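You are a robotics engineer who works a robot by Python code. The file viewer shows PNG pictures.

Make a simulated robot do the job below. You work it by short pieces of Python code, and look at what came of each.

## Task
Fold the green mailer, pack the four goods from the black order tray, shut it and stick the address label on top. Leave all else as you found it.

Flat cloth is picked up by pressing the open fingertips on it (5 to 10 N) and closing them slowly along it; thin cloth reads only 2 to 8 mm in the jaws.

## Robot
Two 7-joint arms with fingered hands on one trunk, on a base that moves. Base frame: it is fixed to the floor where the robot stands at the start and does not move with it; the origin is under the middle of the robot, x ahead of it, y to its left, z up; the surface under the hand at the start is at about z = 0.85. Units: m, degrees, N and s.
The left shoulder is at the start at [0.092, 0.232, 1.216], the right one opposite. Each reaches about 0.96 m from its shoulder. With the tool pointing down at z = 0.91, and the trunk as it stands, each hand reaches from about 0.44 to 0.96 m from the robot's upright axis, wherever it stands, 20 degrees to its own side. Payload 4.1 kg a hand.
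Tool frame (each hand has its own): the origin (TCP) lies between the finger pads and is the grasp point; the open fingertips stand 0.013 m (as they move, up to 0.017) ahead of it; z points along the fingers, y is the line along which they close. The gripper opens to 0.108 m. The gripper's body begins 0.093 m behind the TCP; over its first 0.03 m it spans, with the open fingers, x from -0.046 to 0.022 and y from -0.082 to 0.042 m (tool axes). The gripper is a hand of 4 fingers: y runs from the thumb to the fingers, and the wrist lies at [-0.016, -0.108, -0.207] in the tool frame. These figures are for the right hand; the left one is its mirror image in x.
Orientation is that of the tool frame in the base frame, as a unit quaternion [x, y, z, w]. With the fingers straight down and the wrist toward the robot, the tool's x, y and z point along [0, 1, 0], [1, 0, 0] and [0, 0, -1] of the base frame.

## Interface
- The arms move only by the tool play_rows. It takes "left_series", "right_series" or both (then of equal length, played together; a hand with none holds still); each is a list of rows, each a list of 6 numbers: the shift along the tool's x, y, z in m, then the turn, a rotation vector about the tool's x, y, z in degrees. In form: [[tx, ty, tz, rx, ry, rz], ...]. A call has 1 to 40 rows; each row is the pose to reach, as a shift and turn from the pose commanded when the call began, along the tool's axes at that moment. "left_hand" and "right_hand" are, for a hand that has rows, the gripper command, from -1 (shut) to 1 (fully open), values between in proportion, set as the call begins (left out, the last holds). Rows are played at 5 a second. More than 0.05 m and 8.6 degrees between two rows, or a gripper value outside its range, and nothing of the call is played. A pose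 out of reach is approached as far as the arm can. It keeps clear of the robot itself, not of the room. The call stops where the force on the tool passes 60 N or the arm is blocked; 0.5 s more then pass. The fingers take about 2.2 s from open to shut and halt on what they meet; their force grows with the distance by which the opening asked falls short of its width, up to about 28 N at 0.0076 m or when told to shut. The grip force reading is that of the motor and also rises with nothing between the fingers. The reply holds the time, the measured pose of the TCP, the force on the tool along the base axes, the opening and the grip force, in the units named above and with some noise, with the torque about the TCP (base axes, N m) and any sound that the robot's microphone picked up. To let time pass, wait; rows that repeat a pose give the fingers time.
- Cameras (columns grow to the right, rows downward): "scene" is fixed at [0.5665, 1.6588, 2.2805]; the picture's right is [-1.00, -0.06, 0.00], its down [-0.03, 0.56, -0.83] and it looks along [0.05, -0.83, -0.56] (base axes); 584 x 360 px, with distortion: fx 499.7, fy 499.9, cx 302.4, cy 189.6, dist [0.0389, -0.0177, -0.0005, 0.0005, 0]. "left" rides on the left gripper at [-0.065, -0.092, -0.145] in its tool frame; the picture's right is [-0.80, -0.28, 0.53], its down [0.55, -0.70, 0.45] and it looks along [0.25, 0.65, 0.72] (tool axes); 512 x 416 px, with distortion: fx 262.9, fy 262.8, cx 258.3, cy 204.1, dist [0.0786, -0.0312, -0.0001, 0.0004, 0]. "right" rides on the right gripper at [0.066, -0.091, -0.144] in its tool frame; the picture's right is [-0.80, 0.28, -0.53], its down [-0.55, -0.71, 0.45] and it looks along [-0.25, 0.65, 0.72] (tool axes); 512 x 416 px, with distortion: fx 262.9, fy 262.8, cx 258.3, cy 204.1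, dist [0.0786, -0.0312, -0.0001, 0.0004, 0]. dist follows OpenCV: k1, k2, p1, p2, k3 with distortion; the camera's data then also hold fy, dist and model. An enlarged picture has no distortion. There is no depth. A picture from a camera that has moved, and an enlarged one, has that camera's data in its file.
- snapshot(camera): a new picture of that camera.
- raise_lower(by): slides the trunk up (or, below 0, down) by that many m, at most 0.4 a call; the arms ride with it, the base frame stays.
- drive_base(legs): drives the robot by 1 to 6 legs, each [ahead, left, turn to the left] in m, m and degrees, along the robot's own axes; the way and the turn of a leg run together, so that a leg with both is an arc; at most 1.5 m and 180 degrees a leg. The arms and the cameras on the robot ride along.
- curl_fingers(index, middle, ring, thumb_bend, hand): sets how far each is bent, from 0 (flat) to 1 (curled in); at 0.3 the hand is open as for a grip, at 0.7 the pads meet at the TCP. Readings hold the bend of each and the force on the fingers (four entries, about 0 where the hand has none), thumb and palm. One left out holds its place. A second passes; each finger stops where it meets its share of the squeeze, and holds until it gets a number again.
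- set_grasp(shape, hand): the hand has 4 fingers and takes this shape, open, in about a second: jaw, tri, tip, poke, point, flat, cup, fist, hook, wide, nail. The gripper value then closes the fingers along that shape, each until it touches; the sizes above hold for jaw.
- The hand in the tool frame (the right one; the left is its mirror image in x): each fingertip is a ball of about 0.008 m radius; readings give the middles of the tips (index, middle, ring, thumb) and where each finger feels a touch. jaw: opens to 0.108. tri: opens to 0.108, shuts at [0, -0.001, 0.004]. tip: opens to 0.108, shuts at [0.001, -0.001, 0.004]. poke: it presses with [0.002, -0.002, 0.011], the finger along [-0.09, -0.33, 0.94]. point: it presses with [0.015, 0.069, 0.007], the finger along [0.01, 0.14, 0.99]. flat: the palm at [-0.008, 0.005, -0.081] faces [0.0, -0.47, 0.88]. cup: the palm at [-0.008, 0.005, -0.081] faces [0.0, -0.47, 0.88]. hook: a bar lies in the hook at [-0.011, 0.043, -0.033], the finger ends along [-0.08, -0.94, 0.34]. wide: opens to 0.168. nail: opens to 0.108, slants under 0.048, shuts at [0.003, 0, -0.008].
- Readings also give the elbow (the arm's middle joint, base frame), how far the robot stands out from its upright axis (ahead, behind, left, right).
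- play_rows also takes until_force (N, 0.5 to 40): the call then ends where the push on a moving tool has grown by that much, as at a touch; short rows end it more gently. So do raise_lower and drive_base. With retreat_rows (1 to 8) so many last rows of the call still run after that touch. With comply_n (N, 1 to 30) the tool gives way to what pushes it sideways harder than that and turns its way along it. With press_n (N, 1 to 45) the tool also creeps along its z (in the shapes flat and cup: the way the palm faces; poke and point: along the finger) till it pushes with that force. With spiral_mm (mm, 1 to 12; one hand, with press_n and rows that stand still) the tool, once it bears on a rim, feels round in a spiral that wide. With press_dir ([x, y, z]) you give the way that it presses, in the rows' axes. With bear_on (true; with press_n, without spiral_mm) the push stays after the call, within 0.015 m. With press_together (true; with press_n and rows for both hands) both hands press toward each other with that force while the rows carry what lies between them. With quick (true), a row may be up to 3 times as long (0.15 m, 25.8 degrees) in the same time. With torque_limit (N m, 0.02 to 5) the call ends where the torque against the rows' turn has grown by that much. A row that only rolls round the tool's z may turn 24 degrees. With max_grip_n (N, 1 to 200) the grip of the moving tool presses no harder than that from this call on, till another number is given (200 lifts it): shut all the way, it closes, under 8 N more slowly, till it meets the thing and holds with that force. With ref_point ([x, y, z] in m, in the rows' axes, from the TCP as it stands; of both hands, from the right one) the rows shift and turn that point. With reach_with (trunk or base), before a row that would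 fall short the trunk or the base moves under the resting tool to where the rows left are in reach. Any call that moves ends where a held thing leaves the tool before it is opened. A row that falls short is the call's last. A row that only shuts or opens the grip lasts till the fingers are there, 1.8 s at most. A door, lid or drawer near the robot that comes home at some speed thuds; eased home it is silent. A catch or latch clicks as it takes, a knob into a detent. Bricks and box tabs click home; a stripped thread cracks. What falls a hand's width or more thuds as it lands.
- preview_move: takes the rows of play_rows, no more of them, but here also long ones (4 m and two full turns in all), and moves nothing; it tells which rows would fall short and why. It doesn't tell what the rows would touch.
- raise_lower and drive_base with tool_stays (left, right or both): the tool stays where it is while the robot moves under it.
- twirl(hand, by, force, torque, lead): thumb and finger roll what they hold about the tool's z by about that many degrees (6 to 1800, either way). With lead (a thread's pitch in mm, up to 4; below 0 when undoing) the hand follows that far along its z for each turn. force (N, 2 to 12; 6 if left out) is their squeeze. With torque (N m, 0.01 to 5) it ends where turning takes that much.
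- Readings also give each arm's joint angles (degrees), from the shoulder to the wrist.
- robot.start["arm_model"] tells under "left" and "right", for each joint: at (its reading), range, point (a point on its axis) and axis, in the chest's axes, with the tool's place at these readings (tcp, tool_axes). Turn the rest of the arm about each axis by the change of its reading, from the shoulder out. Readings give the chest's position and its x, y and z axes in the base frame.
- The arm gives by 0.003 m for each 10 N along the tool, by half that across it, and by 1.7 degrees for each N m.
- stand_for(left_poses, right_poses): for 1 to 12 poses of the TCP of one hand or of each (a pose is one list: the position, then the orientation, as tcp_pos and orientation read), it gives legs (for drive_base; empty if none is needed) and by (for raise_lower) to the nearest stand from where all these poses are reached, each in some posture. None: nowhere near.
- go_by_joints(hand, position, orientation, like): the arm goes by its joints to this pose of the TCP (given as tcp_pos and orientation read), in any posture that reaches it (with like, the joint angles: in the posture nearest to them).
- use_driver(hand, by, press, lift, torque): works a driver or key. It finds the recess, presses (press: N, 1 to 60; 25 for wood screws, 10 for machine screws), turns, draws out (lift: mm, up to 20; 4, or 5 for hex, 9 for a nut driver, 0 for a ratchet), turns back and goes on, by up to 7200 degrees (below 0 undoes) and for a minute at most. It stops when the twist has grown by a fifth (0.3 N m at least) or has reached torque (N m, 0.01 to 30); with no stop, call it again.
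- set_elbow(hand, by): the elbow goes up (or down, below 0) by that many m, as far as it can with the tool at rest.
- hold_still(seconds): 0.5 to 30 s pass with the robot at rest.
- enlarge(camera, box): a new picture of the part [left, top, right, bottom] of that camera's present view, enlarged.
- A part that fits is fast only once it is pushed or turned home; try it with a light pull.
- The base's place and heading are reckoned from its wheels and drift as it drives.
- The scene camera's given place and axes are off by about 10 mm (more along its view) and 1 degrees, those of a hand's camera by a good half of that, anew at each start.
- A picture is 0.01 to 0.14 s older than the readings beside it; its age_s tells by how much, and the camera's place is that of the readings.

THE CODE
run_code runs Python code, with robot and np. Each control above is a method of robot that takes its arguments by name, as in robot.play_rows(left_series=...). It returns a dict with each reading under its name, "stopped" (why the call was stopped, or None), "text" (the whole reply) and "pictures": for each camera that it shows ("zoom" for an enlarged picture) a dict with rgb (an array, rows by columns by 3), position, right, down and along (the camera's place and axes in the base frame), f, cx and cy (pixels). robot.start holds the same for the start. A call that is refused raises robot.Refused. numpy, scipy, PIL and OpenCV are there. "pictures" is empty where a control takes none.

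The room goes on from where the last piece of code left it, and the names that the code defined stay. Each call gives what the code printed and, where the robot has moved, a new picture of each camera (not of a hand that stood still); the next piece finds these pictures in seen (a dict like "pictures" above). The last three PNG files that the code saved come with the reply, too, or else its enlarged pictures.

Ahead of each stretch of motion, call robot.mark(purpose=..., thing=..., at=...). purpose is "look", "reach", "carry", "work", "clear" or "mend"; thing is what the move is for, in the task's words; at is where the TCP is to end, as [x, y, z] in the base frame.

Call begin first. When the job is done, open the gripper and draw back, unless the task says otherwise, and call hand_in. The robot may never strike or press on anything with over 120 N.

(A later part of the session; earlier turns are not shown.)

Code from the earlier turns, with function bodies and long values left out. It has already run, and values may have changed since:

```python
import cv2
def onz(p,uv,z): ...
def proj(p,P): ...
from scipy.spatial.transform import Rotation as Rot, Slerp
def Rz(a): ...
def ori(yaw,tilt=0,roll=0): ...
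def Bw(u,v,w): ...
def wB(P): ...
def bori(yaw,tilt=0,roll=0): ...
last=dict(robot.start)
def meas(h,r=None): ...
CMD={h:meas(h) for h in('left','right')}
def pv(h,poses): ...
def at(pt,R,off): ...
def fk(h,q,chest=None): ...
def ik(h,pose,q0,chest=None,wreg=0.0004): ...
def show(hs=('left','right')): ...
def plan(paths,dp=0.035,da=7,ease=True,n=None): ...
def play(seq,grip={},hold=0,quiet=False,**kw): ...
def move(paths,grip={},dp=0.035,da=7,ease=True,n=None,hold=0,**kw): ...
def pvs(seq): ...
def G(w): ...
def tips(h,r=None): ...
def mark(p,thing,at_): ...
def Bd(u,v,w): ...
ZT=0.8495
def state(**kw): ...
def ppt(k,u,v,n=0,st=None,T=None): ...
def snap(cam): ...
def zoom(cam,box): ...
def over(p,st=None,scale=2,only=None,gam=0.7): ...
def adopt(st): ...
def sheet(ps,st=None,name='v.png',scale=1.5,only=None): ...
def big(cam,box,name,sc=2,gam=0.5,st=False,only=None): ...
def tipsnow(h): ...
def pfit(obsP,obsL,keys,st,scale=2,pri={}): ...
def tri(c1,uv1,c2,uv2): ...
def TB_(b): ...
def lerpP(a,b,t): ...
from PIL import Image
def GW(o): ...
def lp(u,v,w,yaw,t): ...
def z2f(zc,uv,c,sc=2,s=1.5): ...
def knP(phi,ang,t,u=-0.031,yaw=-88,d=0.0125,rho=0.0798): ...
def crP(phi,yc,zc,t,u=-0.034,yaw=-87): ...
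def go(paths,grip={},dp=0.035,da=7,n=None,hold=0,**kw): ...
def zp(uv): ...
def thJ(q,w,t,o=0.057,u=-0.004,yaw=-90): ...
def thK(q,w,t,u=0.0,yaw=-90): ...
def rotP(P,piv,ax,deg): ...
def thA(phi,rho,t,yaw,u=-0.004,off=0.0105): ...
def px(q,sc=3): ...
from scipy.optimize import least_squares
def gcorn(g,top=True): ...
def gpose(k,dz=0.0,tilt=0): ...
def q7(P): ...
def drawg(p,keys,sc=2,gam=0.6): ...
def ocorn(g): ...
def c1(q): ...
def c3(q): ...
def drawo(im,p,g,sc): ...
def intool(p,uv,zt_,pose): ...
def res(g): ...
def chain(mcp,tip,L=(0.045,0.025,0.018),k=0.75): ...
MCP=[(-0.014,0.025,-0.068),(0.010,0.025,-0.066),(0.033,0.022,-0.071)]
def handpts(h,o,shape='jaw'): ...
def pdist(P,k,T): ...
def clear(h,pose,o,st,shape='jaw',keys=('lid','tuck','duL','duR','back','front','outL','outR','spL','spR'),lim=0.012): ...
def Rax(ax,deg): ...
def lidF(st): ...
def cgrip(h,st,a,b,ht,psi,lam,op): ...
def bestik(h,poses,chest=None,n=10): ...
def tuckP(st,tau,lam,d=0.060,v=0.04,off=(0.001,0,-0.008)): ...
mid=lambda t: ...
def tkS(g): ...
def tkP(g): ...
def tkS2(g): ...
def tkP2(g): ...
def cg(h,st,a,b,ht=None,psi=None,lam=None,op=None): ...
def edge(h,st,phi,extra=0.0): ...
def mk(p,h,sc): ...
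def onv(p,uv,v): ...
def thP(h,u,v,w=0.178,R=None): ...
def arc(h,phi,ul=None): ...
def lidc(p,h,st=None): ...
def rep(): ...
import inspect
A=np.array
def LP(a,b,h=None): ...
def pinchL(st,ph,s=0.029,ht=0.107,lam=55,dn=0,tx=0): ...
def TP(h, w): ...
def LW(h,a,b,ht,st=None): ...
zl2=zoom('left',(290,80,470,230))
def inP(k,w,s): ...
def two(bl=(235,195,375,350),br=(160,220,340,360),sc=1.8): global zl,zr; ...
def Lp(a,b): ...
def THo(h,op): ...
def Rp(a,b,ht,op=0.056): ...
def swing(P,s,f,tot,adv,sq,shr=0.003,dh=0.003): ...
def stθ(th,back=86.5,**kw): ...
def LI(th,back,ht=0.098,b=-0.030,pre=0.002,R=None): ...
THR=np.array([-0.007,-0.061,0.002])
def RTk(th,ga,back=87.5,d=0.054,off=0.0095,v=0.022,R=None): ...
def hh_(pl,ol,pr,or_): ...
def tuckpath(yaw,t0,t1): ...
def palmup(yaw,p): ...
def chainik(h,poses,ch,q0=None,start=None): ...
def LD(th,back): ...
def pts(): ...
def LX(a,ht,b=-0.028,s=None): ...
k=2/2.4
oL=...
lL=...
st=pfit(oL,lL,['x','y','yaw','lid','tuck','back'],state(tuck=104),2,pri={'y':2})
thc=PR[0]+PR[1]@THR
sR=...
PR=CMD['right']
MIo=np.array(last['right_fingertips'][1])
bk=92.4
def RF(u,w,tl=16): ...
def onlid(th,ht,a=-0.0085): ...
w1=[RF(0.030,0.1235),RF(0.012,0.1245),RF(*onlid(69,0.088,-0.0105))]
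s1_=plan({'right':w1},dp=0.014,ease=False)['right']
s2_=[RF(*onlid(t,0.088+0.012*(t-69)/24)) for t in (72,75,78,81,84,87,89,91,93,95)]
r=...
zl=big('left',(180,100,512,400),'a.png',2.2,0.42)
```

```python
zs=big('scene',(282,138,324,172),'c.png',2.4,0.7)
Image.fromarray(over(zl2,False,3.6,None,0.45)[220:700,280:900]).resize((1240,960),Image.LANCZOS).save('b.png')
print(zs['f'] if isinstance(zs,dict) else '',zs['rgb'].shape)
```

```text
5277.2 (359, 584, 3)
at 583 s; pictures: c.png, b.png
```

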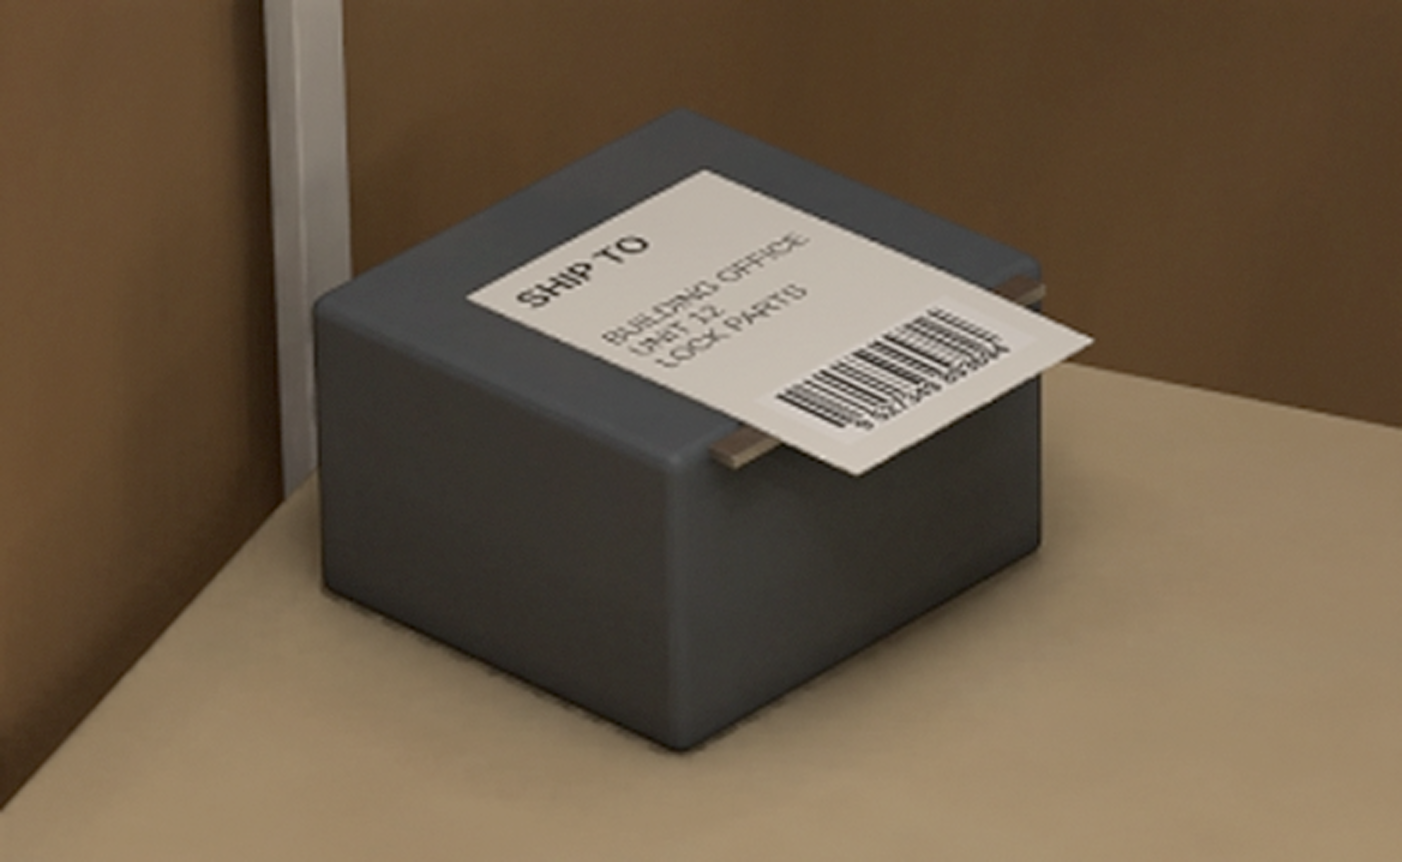

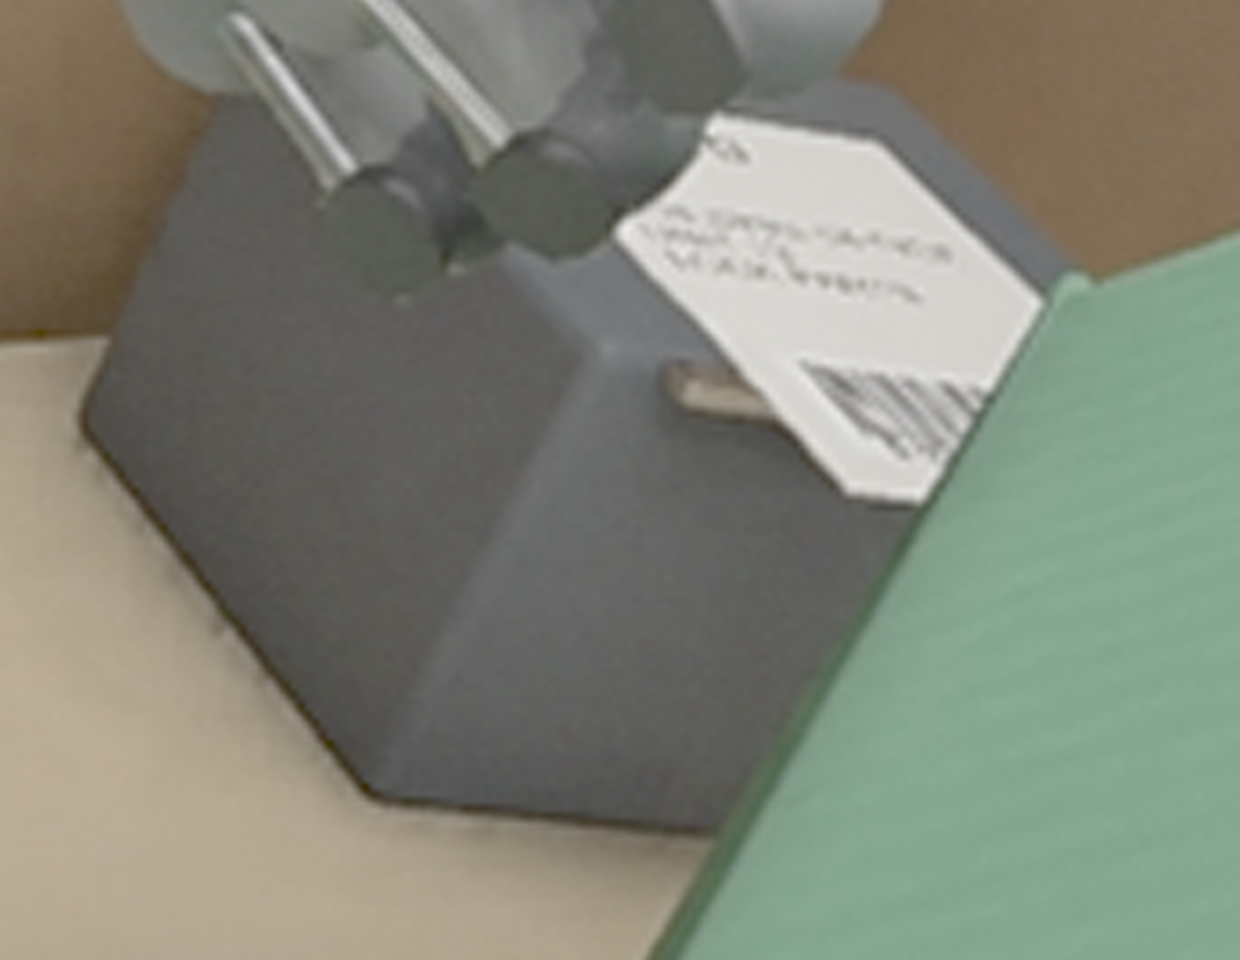

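```python
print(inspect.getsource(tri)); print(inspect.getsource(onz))
S=lambda x,y: px((x,y),2.4)
Lq=lambda x,y: px((280+x/2,220+y/2),3.6)
base=[onz(zs,S(*p),ZT)[0] for p in ((324,588),(680,751),(1040,545))]; print(np.round(base,4),np.linalg.norm(base[1]-base[0]),np.linalg.norm(base[2]-base[1]))
print('left cam base',onz(zl2,Lq(372,798),ZT),onz(zl2,Lq(82,420),ZT))
for hgt in np.arange(0.06,0.085,0.004): print(round(hgt,3),((proj(zs,base[1]+[0,0,hgt])[0]+.5)*2.4).round(0),end=' ')
print()
print('tri corner',tri(zs,S(857,475),zl2,Lq(848,494)),'far right',tri(zs,S(705,170),zl2,Lq(875,140)),'base',tri(zs,S(680,751),zl2,Lq(372,798)))
for hgt in (0.07,0.075):
    c=np.array([onz(zs,S(*p),ZT+hgt)[0] for p in ((857,475),(1093,341),(705,170),(466,297))]); print(hgt,c.round(4).tolist(),[round(float(np.linalg.norm(c[i]-c[(i+1)%4])),4) for i in range(4)],np.degrees(np.arctan2(*(c[3]-c[0])[[1,0]])),np.degrees(np.arctan2(*(c[2]-c[1])[[1,0]])))
    print('bar',onz(zs,S(735,458),ZT+hgt-0.002),'top corner',onz(zs,S(676,460),ZT+hgt))
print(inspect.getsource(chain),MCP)
```

```text
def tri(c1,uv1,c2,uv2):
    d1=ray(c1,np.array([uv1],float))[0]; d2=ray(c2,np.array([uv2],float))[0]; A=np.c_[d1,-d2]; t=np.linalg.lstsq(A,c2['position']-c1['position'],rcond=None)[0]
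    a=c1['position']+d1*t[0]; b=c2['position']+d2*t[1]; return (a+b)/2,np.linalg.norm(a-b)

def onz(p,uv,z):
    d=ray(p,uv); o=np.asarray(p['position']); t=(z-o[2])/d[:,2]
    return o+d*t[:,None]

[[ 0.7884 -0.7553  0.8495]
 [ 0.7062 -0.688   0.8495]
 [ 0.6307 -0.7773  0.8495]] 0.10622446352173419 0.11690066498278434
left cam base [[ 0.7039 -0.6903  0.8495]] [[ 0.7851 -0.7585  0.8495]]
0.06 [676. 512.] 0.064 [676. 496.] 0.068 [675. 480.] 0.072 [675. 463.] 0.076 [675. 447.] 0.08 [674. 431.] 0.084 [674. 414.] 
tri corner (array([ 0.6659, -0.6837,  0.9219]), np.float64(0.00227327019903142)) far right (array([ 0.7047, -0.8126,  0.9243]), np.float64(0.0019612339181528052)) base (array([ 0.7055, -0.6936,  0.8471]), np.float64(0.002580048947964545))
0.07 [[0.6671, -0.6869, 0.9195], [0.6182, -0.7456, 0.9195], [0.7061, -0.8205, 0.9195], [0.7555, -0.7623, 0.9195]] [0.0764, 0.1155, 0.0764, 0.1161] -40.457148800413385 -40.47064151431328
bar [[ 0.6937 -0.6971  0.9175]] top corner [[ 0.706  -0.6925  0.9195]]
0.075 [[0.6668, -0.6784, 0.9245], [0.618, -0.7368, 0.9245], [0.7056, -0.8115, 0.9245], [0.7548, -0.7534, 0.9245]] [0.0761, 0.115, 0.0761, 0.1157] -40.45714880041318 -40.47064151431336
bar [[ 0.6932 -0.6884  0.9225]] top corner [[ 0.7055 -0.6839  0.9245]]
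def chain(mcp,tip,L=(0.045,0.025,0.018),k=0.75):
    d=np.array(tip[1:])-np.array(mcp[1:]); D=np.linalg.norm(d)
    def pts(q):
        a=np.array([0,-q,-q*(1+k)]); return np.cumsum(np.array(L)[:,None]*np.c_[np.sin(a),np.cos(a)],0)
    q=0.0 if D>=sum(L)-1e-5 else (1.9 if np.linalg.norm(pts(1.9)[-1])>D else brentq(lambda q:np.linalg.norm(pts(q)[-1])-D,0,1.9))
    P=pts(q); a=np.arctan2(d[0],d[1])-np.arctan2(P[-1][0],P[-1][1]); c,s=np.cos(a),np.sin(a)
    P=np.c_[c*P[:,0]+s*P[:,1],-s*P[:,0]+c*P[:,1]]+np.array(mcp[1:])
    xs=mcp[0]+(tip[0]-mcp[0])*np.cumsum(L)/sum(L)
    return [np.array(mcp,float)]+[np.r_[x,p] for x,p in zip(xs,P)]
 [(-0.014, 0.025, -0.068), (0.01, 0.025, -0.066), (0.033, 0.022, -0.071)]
at 583 s; pictures: none, as the robot has not moved
```

```python
LZ=0.922; LE=np.array([0.6422,-0.7128,LZ]); LY=-40.5; ld=Rz(LY)@np.array([1,0,0.]); ll=Rz(LY)@np.array([0,1,0.])
PAD=np.array([0,0,0.004])
def gpose(tl,sk=0,dep=0.017,back=0,up=0): return at(LE+ld*(dep-back)+[0,0,up],ori(LY+sk,tl),PAD)
def ppose(tl,inc,sk=0,up=0,dep=0.017):
    L=0.116-dep; return at(Bw(0.058-L*np.cos(np.radians(inc)),-0.02,0.0805+L*np.sin(np.radians(inc))+up),bori(sk,tl),PAD)
up0=(CMD['right'][0]+[0,0,0.04],CMD['right'][1])
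for tl in (50,58):
  for sk in (0,20):
    print(tl,sk,'G:',pv('right',[up0,gpose(tl,sk,back=0.07,up=0.03),gpose(tl,sk)]).split('\n')[0][:260])
    print('     P:',pv('right',[up0,ppose(tl,32,sk,0.02),ppose(tl,12,sk)]).split('\n')[0][:260])
ch0=np.array(last['chest position'])
for dz in (0,-0.1,-0.2):
    for sk in (0,20):
        a=chainik('right',[up0,gpose(57,sk,back=0.07,up=0.03),gpose(57,sk)],ch0+[0,0,dz]); b=chainik('right',[gpose(57,sk,back=0.03,up=0.08),ppose(57,32,sk,0.03),ppose(60,12,sk)],ch0+[0,0,dz],q0=a[2],start=gpose(57,sk))
        print(dz,sk,a[:2],a[2].round(0),b[:2],b[2].round(0),np.round(fk('right',b[2],ch0+[0,0,dz])[2],2)[[3,5,6]].tolist())
```

```text
50 0 G: every row is in reach
     P: every row is in reach
50 20 G: every row is in reach
     P: every row is in reach
58 0 G: every row is in reach
     P: every row is in reach
58 20 G: every row is in reach
     P: every row is in reach
0 0 (np.float64(0.1), np.float64(0.0)) [ 32.  53. -92.  34. -42. -59. 172.] (np.float64(0.0), np.float64(0.0)) [ 27.  52. -99.  97. -73. -89. 137.] [[0.23, -0.51, 1.17], [0.26, -0.26, 0.96], [0.31, -0.26, 0.97]]
0 20 (np.float64(28.7), np.float64(0.0)) [ 18.  55. -45.  39. -90. -41. 172.] (np.float64(28.7), np.float64(0.0)) [   5.   56.  -59.   93. -111.  -51.  158.] [[0.12, -0.54, 1.17], [0.28, -0.34, 0.96], [0.33, -0.32, 0.97]]
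-0.1 0 (np.float64(3.6), np.float64(0.0)) [  53.   68. -124.   64.  -23.  -71.  172.] (np.float64(0.0), np.float64(0.0)) [  54.   55. -128.  116.  -59. -109.  137.] [[0.33, -0.5, 1.18], [0.26, -0.26, 0.96], [0.31, -0.26, 0.97]]
-0.1 20 (np.float64(11.0), np.float64(0.0)) [ 13.  65. -38.  53. -90. -36. 172.] (np.float64(11.0), np.float64(0.0)) [  -2.   61.  -44.  110. -104.  -39.  150.] [[0.08, -0.56, 1.1], [0.28, -0.34, 0.96], [0.33, -0.32, 0.97]]
-0.2 0 (np.float64(56.2), np.float64(0.0)) [  73.   77. -141.   79.  -20.  -72.  171.] (np.float64(0.0), np.float64(0.0)) [  70.   59. -139.  132.  -55. -115.  135.] [[0.36, -0.5, 1.16], [0.26, -0.26, 0.96], [0.31, -0.26, 0.97]]
-0.2 20 (np.float64(55.7), np.float64(0.0)) [  8.  74. -30.  64. -87. -30. 172.] (np.float64(1.1), np.float64(0.0)) [ -3.  69. -39. 124. -86. -36. 135.] [[0.08, -0.59, 1.04], [0.28, -0.34, 0.96], [0.33, -0.32, 0.97]]
at 583 s; pictures: scene
```

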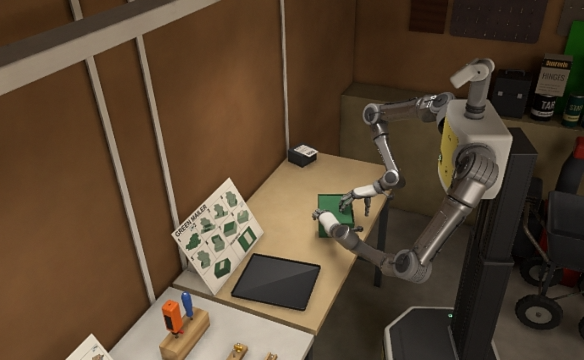

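```python
TL=55
P0=CMD['right']; Gpre=gpose(TL,back=0.06,up=0.012)
w=[(P0[0]+[0,-0.015,0.032],P0[1]),(np.array([0.49,-0.42,0.975]),lerpP(P0,Gpre,0.45)[1]),(gpose(TL,back=0.11,up=0.028)[0],lerpP(P0,Gpre,0.92)[1]),Gpre]
sR=plan({'right':w},dp=0.04,da=7)['right']
print(len(sR),pv('right',sR+[gpose(TL)]).split('\n')[0])
q=np.array(last['right_joint angles'])
for P in sR+[gpose(TL)]: q,e1,e2=ik('right',P,q)
print(np.round(fk('right',q)[2],3)[[3,4,5,6]].tolist(),clear('right',gpose(TL),0.04,state()))
adopt(stθ(91,92.4,tuck=90))
for p in sR[:6]: print(clear('right',p,0.1,state(),lim=0.01),end=' ')
mark('reach','address label',gpose(TL)[0])
r=go({'right':w},{'right':G(0.042)},dp=0.04)
zl=big('left',(180,100,512,400),'a.png',2,0.42)
cr=snap('right'); sheet([cr],False,'v.png',2.2)
```

```text
16 every row is in reach
[[0.26, -0.517, 1.209], [0.314, -0.574, 1.132], [0.466, -0.583, 0.954], [0.508, -0.619, 0.956]] {}
{} {} {} {} {} {} t 586.4 stopped: None
right B [ 0.0604 -0.4695  0.0834] err [-0.411   2.8457 -3.3943] F [0.3, 0.5, -0.4] M [0.02, 0.0, -0.01] w 0.0419 ff [0.0, 0.0, 0.0, 0.0, 0.0, 0.0]
["right joints allow a turn about the tool's z of: [270.0, -150.0]"]
at 586 s; pictures: scene, right, a.png, v.png
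```

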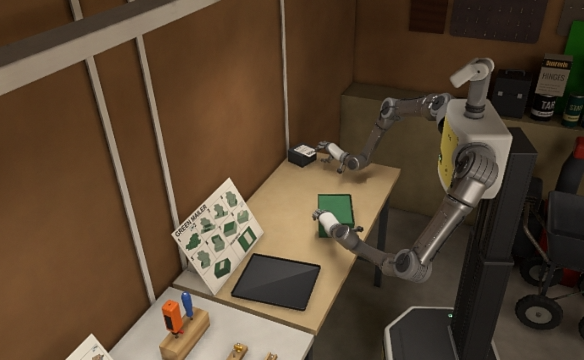

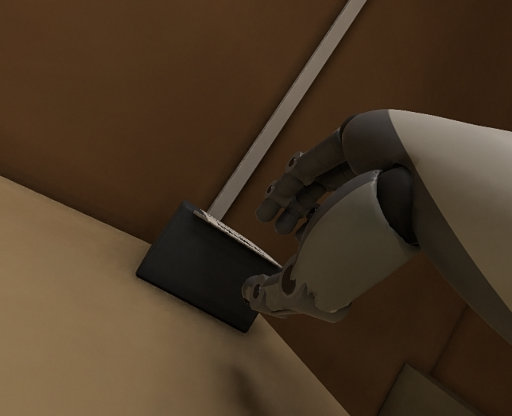

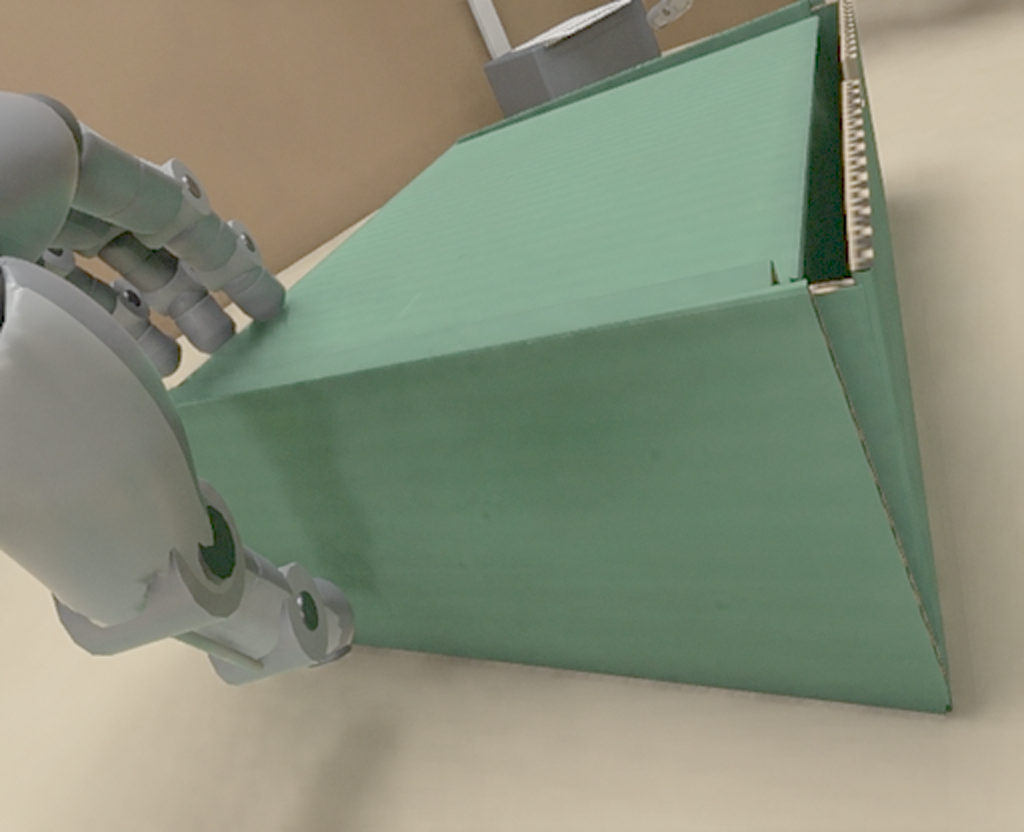

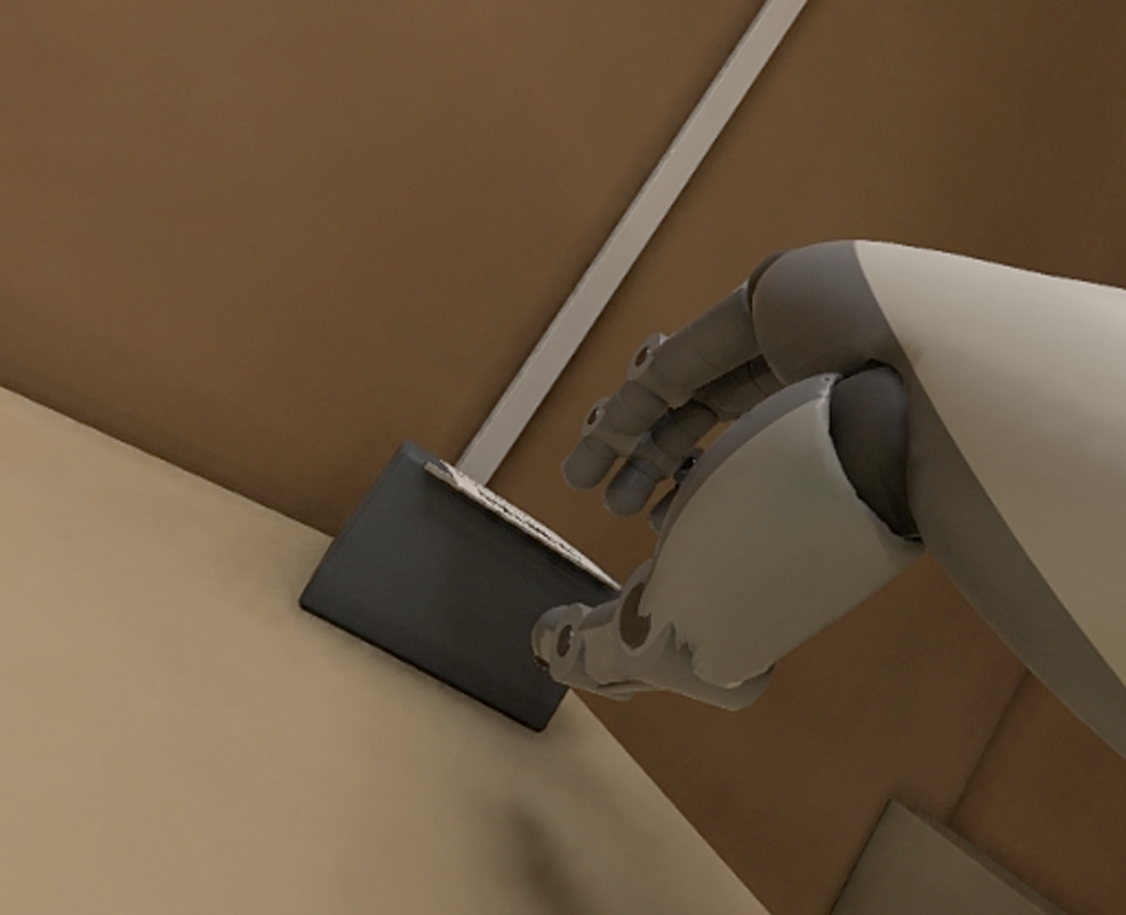

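```python
zr=zoom('right',(125,185,305,340)); im=over(zr,False,2.2,None,0.55)
def lcorn(E=None,yaw=None):
    E=LE if E is None else E; d=Rz(LY if yaw is None else yaw)@np.array([1,0,0.]); l=np.cross([0,0,1],d)
    return np.array([E+l*0.038,E-l*0.038,E-l*0.038+d*0.116,E+l*0.038+d*0.116])
def dots(im,cam,P,sc,col=(255,0,255)):
    for q in proj(cam,P): cv2.drawMarker(im,(int((q[0]+.5)*sc),int((q[1]+.5)*sc)),col,cv2.MARKER_CROSS,14,1)
dots(im,zr,lcorn(),2.2); dots(im,zr,np.array(base),2.2,(0,255,255)); dots(im,zr,tips('right'),2.2,(255,255,0)); Image.fromarray(im).save('a.png')
zs2=zoom('scene',(284,132,344,172)); im=over(zs2,False,2.2,None,0.7); dots(im,zs2,lcorn(),2.2); dots(im,zs2,tips('right'),2.2,(255,255,0)); Image.fromarray(im).save('b.png')
```

```text
at 586 s; pictures: a.png, b.png
```

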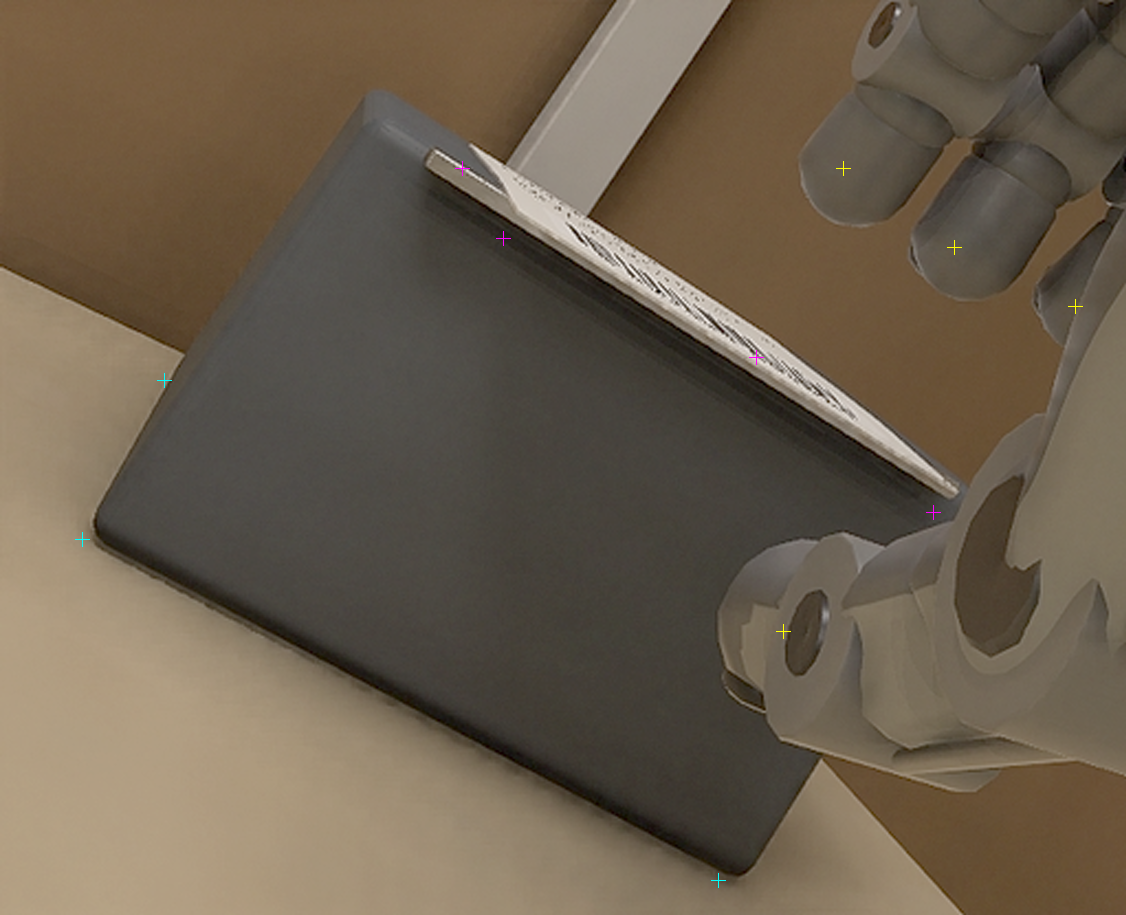

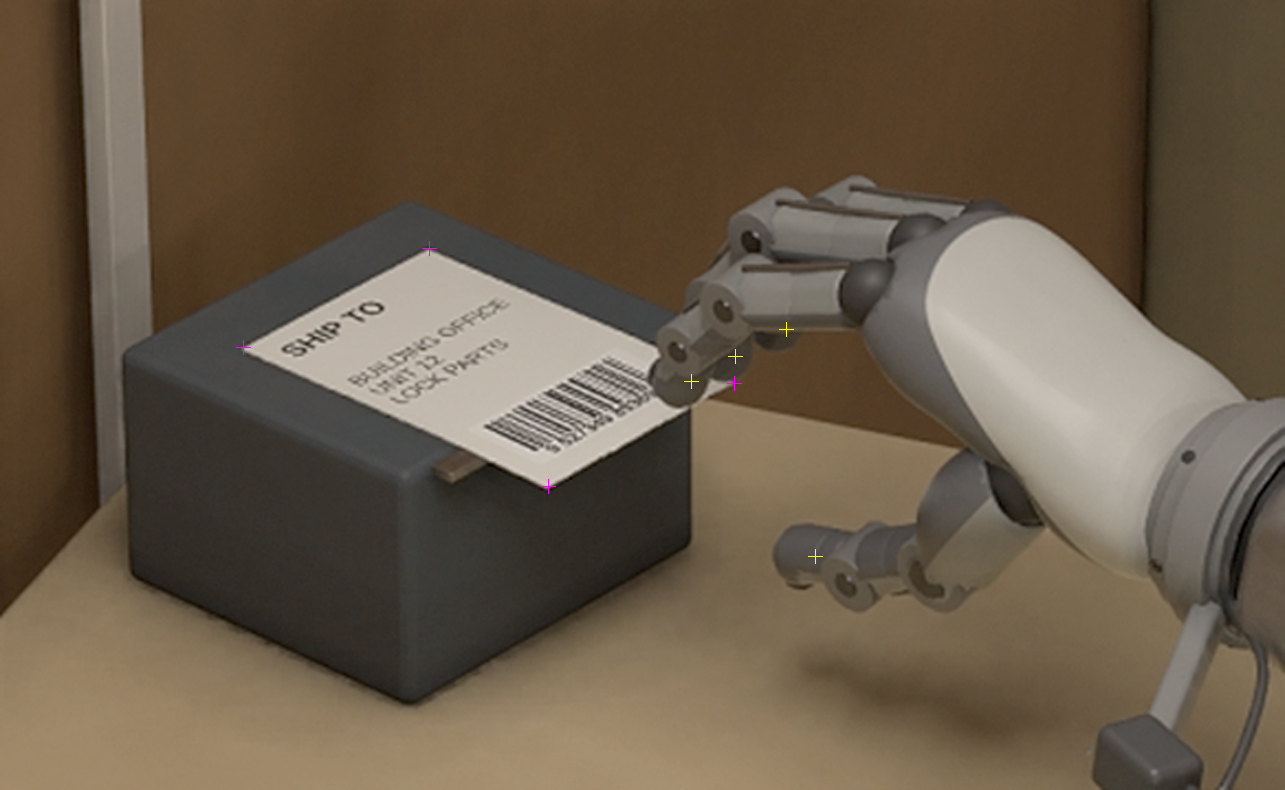

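```python
def f(x):
    c=lcorn(x[:3],x[3]); o_=[]
    for i,uv in ((0,(517,212)),(3,(470,144))): o_+=list((proj(zr,c[i])[0]+.5)*2.2-.5-uv)
    a,b=[(proj(zr,c[i])[0]+.5)*2.2-.5 for i in (0,1)]; d=(b-a)/np.linalg.norm(b-a); e=A([900,458.])-a; o_.append(e[0]*d[1]-e[1]*d[0])
    for i,uv in ((0,(548,487)),(2,(429,249)),(3,(244,348))): o_+=list((proj(zs2,c[i])[0]+.5)*2.2-.5-(A(uv)+[9,2]))
    return o_
s=least_squares(f,np.r_[LE,LY],x_scale=[.001,.001,.001,1]); print(s.x,np.round(s.fun,0))
print('meas-CMD',(meas('right')[0]-CMD['right'][0])*1000,'cmd check',((tipsnow('right')-(np.array(last['right_fingertips'])@CMD['right'][1].T+CMD['right'][0])).mean(0)*1000).round(1), np.degrees(Rot.from_matrix(CMD['right'][1].T@meas('right')[1]).as_rotvec()).round(1))
print(last['right_fingertips'])
```

```text
[  0.6382  -0.7071   0.9262 -40.0653] [-3. -1. -6.  3.  1.  5. -5.  1. -5.  1. -5.]
meas-CMD [-0.411   2.8457 -3.3943] cmd check [ 1.1  1.  -2.6] [ 0.9 -0.3 -0.6]
[[0.009, 0.029, 0.004], [-0.0093, 0.0288, 0.0043], [-0.0268, 0.0288, 0.0006], [-0.0022, -0.0291, 0.003]]
at 586 s; pictures: scene
```

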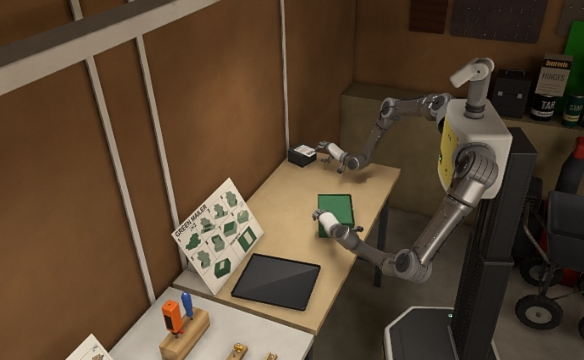

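```python
LE=s.x[:3].copy(); LY=float(s.x[3]); ld=Rz(LY)@np.array([1,0,0.]); ll=Rz(LY)@np.array([0,1,0.])
CMD['right']=(CMD['right'][0]+np.array([0.0003,0.002,-0.003]),CMD['right'][1])
TL=59; Gp=gpose(TL,dep=0.0165)
w=[gpose(TL,dep=0.0165,back=0.025,up=0.001),Gp]
print(pv('right',w+[gpose(TL,back=0.01,up=0.08)]).split('\n')[0])
mark('reach','address label',Gp[0])
r=move({'right':w},{'right':G(0.022)},dp=0.014)
err=meas('right')[0]-Gp[0]; print(err*1000)
zr=zoom('right',(150,180,330,335)); im=over(zr,False,1.8,None,0.55); dots(im,zr,lcorn(),1.8)
zs2=zoom('scene',(288,138,336,168)); im2=over(zs2,False,1.6,None,0.7); dots(im2,zs2,lcorn(),1.6)
Image.fromarray(im).save('a.png'); Image.fromarray(im2).save('b.png')
print([((t-LE)@np.c_[ld,ll,[0,0,1]]).round(4).tolist() for t in tips('right')])
```

```text
every row is in reach
t 588.7 stopped: None
right B [ 0.1013 -0.507   0.0774] err [ 0.5054 -0.7288 -1.3264] F [-0.6, 0.4, 0.5] M [-0.03, -0.02, 0.02] w 0.023 ff [0.0, 0.0, 0.0, 0.0, 0.0, 0.0]
["right joints allow a turn about the tool's z of: [260.0, -150.0]"]
[ 0.5054 -0.7288 -1.3264]
[[0.0272, 0.0087, 0.0138], [0.0272, -0.0095, 0.0148], [0.0236, -0.027, 0.0169], [0.0062, -0.0018, -0.0184]]
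at 589 s; pictures: scene, right, a.png, b.png
```

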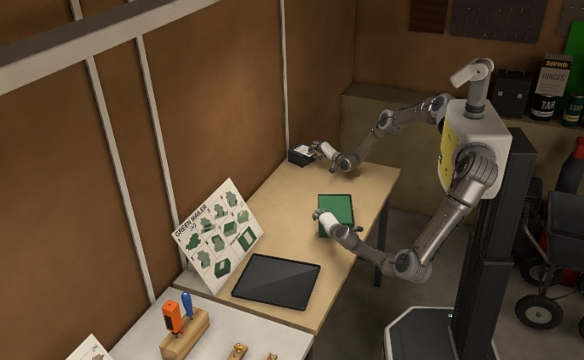

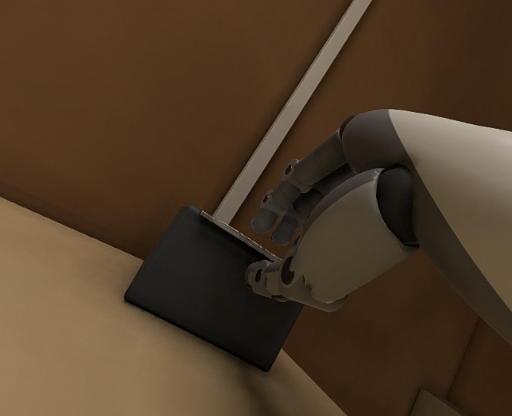

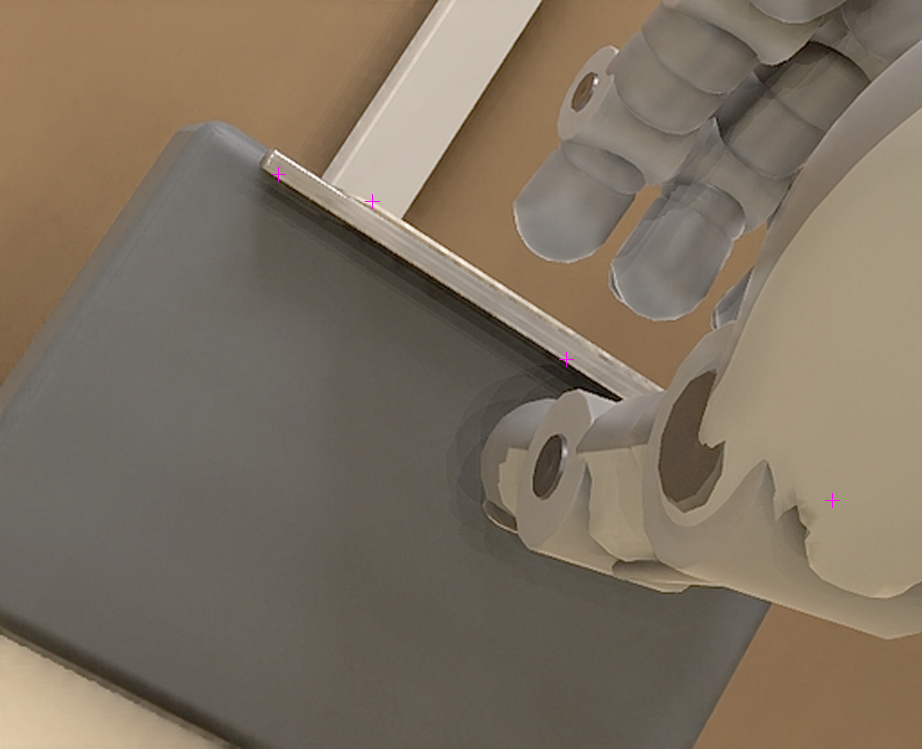

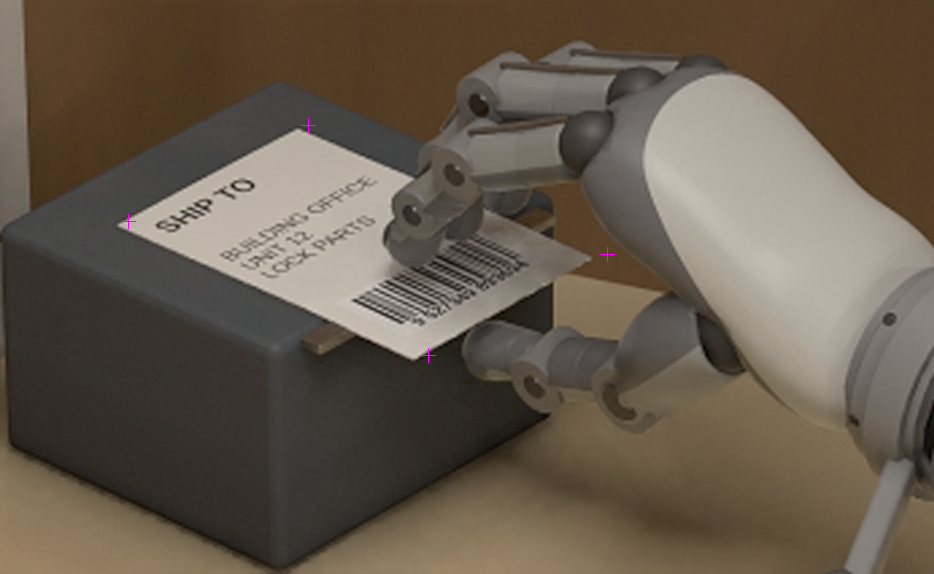

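```python
Gp2=(Gp[0]+ld*0.003+[0,0,0.003],Gp[1])
r=play({'right':[Gp2]},{'right':-1},hold=5,max_grip_n=8)
print(last['right_finger_force'],last['right_bend'],last['right_fingertips'],last.get('right_touch'))
print([((t-LE)@np.c_[ld,ll,[0,0,1]]).round(4).tolist() for t in tips('right')])
zr=zoom('right',(150,180,330,335)); im=over(zr,False,1.8,None,0.55)
zs2=zoom('scene',(288,138,336,168)); im2=over(zs2,False,1.6,None,0.7)
Image.fromarray(im).save('a.png'); Image.fromarray(im2).save('b.png')
```

```text
t 590.3 stopped: None
right B [ 0.1026 -0.509   0.0819] err [-0.4905 -0.7978  0.1736] F [-0.6, 0.2, 2.0] M [-0.07, -0.03, 0.02] w 0.0009 ff [5.5, 0.7, 2.4, 0.1, 2.6, 0.0]
["right joints allow a turn about the tool's z of: [260.0, -150.0]"]
8.0 [0.7, 0.7, 0.71, 0.69] [[0.0084, 0.0063, 0.0047], [-0.0096, 0.0075, 0.0044], [-0.0272, 0.0042, 0.0012], [0.0013, -0.0086, 0.0033]] [[0.0089, 0.0005, 0.0066], [-0.0105, 0.0009, 0.0059], [-0.0273, -0.0004, 0.0033], [0.0015, -0.0032, -0.0043]]
[[0.0235, 0.0076, 0.008], [0.0239, -0.0104, 0.0094], [0.0196, -0.0281, 0.0085], [0.0145, 0.0002, -0.0038]]
at 590 s; pictures: scene, right, a.png, b.png
```

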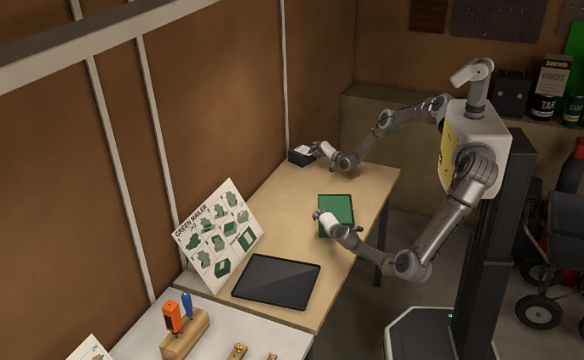

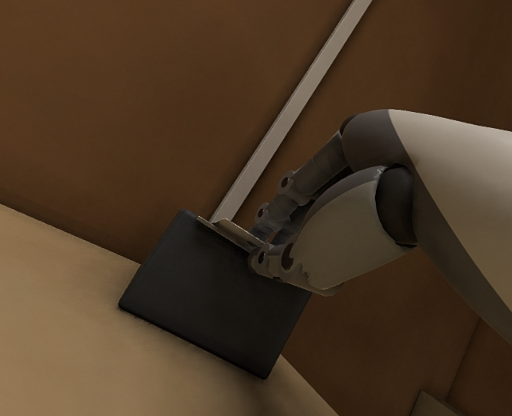

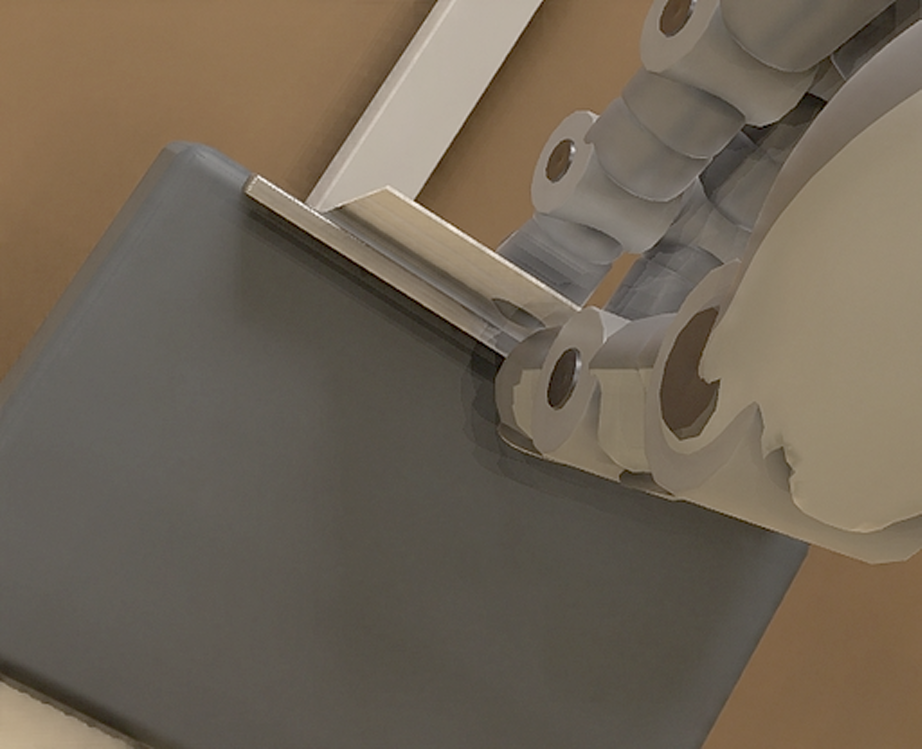

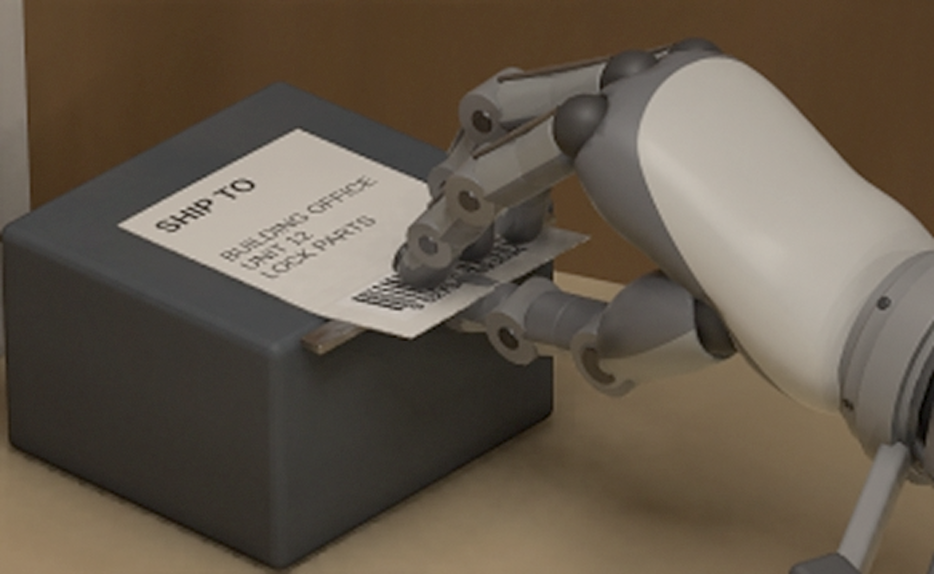

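```python
P0=CMD['right']
sR=[(P0[0]+ld*0.3*z+[0,0,z],P0[1]) for z in (0.004,0.009,0.015,0.022,0.03)]
mark('carry','address label',ppose(TL,32)[0])
r=play({'right':sR},until_force=7)
print(last['right_finger_force'],last['right_bend'],last.get('right_touch'))
zr=zoom('right',(130,180,330,350)); im=over(zr,False,1.8,None,0.55)
zs2=zoom('scene',(286,132,338,168)); im2=over(zs2,False,1.6,None,0.7)
Image.fromarray(im).save('a.png'); Image.fromarray(im2).save('b.png')
```

```text
t 592.0 stopped: None
right B [ 0.1122 -0.5149  0.1105] err [ 2.4217 -0.6049 -1.2264] F [0.5, -0.8, 0.4] M [-0.02, -0.03, 0.0] w 0.0 ff [3.9, 1.8, 0.1, 0.0, 6.5, 0.0]
["right joints allow a turn about the tool's z of: [260.0, -140.0]"]
8.0 [0.7, 0.7, 0.72, 0.7] [[0.0076, -0.0006, 0.0028], [-0.0102, -0.0001, 0.0034], None, [0.002, -0.0005, 0.004]]
at 592 s; pictures: scene, right, a.png, b.png
```

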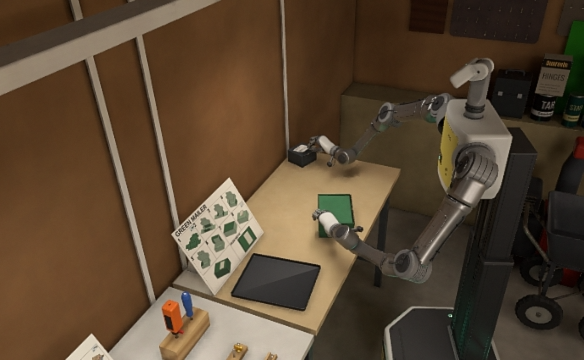

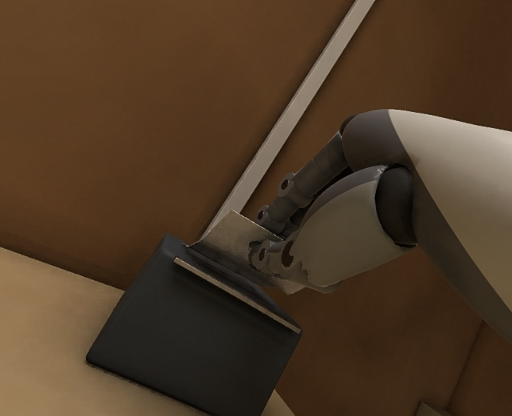

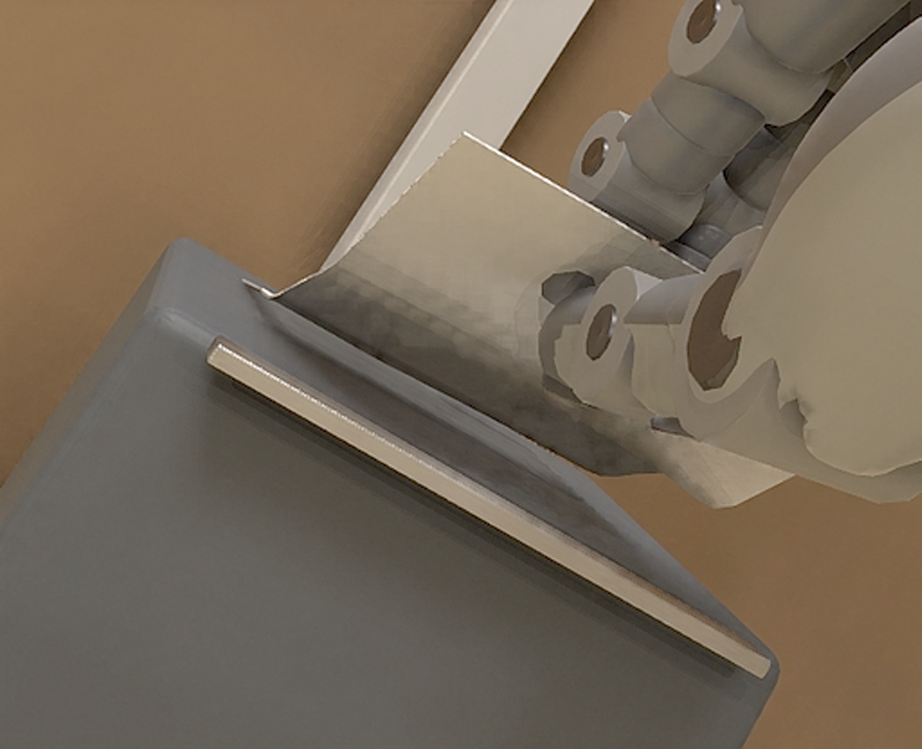

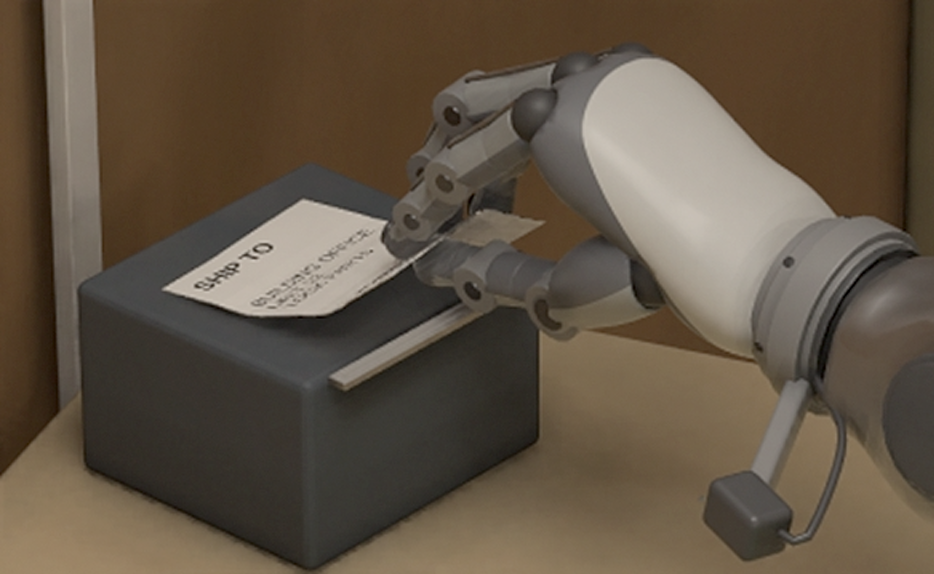

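```python
P0=CMD['right']
sR=[(P0[0]+ld*a_+[0,0,z],P0[1]) for a_,z in ((0.002,0.006),(0.005,0.015),(0.007,0.026),(0.008,0.038),(0.006,0.05),(0.002,0.061),(-0.004,0.069),(-0.008,0.072))]
r=play({'right':sR})
print(last['right_finger_force'],last['right_bend'],last.get('right_touch'))
zr=zoom('right',(130,200,330,380)); im=over(zr,False,1.8,None,0.55)
zs2=zoom('scene',(284,124,342,166)); im2=over(zs2,False,1.8,None,0.7)
Image.fromarray(im).save('a.png'); Image.fromarray(im2).save('b.png')
```

```text
t 594.1 stopped: None
right B [ 0.1062 -0.5099  0.1829] err [ 2.3442 -0.8542 -0.8264] F [0.8, -0.4, -0.3] M [-0.02, 0.01, 0.01] w 0.0 ff [3.6, 1.6, 0.1, 0.0, 5.6, 0.0]
["right joints allow a turn about the tool's z of: [270.0, -130.0]"]
8.7 [0.71, 0.7, 0.72, 0.7] [[0.0082, -0.0014, 0.0043], [-0.0095, -0.0003, 0.0032], None, [0.0027, -0.0012, 0.0042]]
at 594 s; pictures: scene, right, a.png, b.png
```

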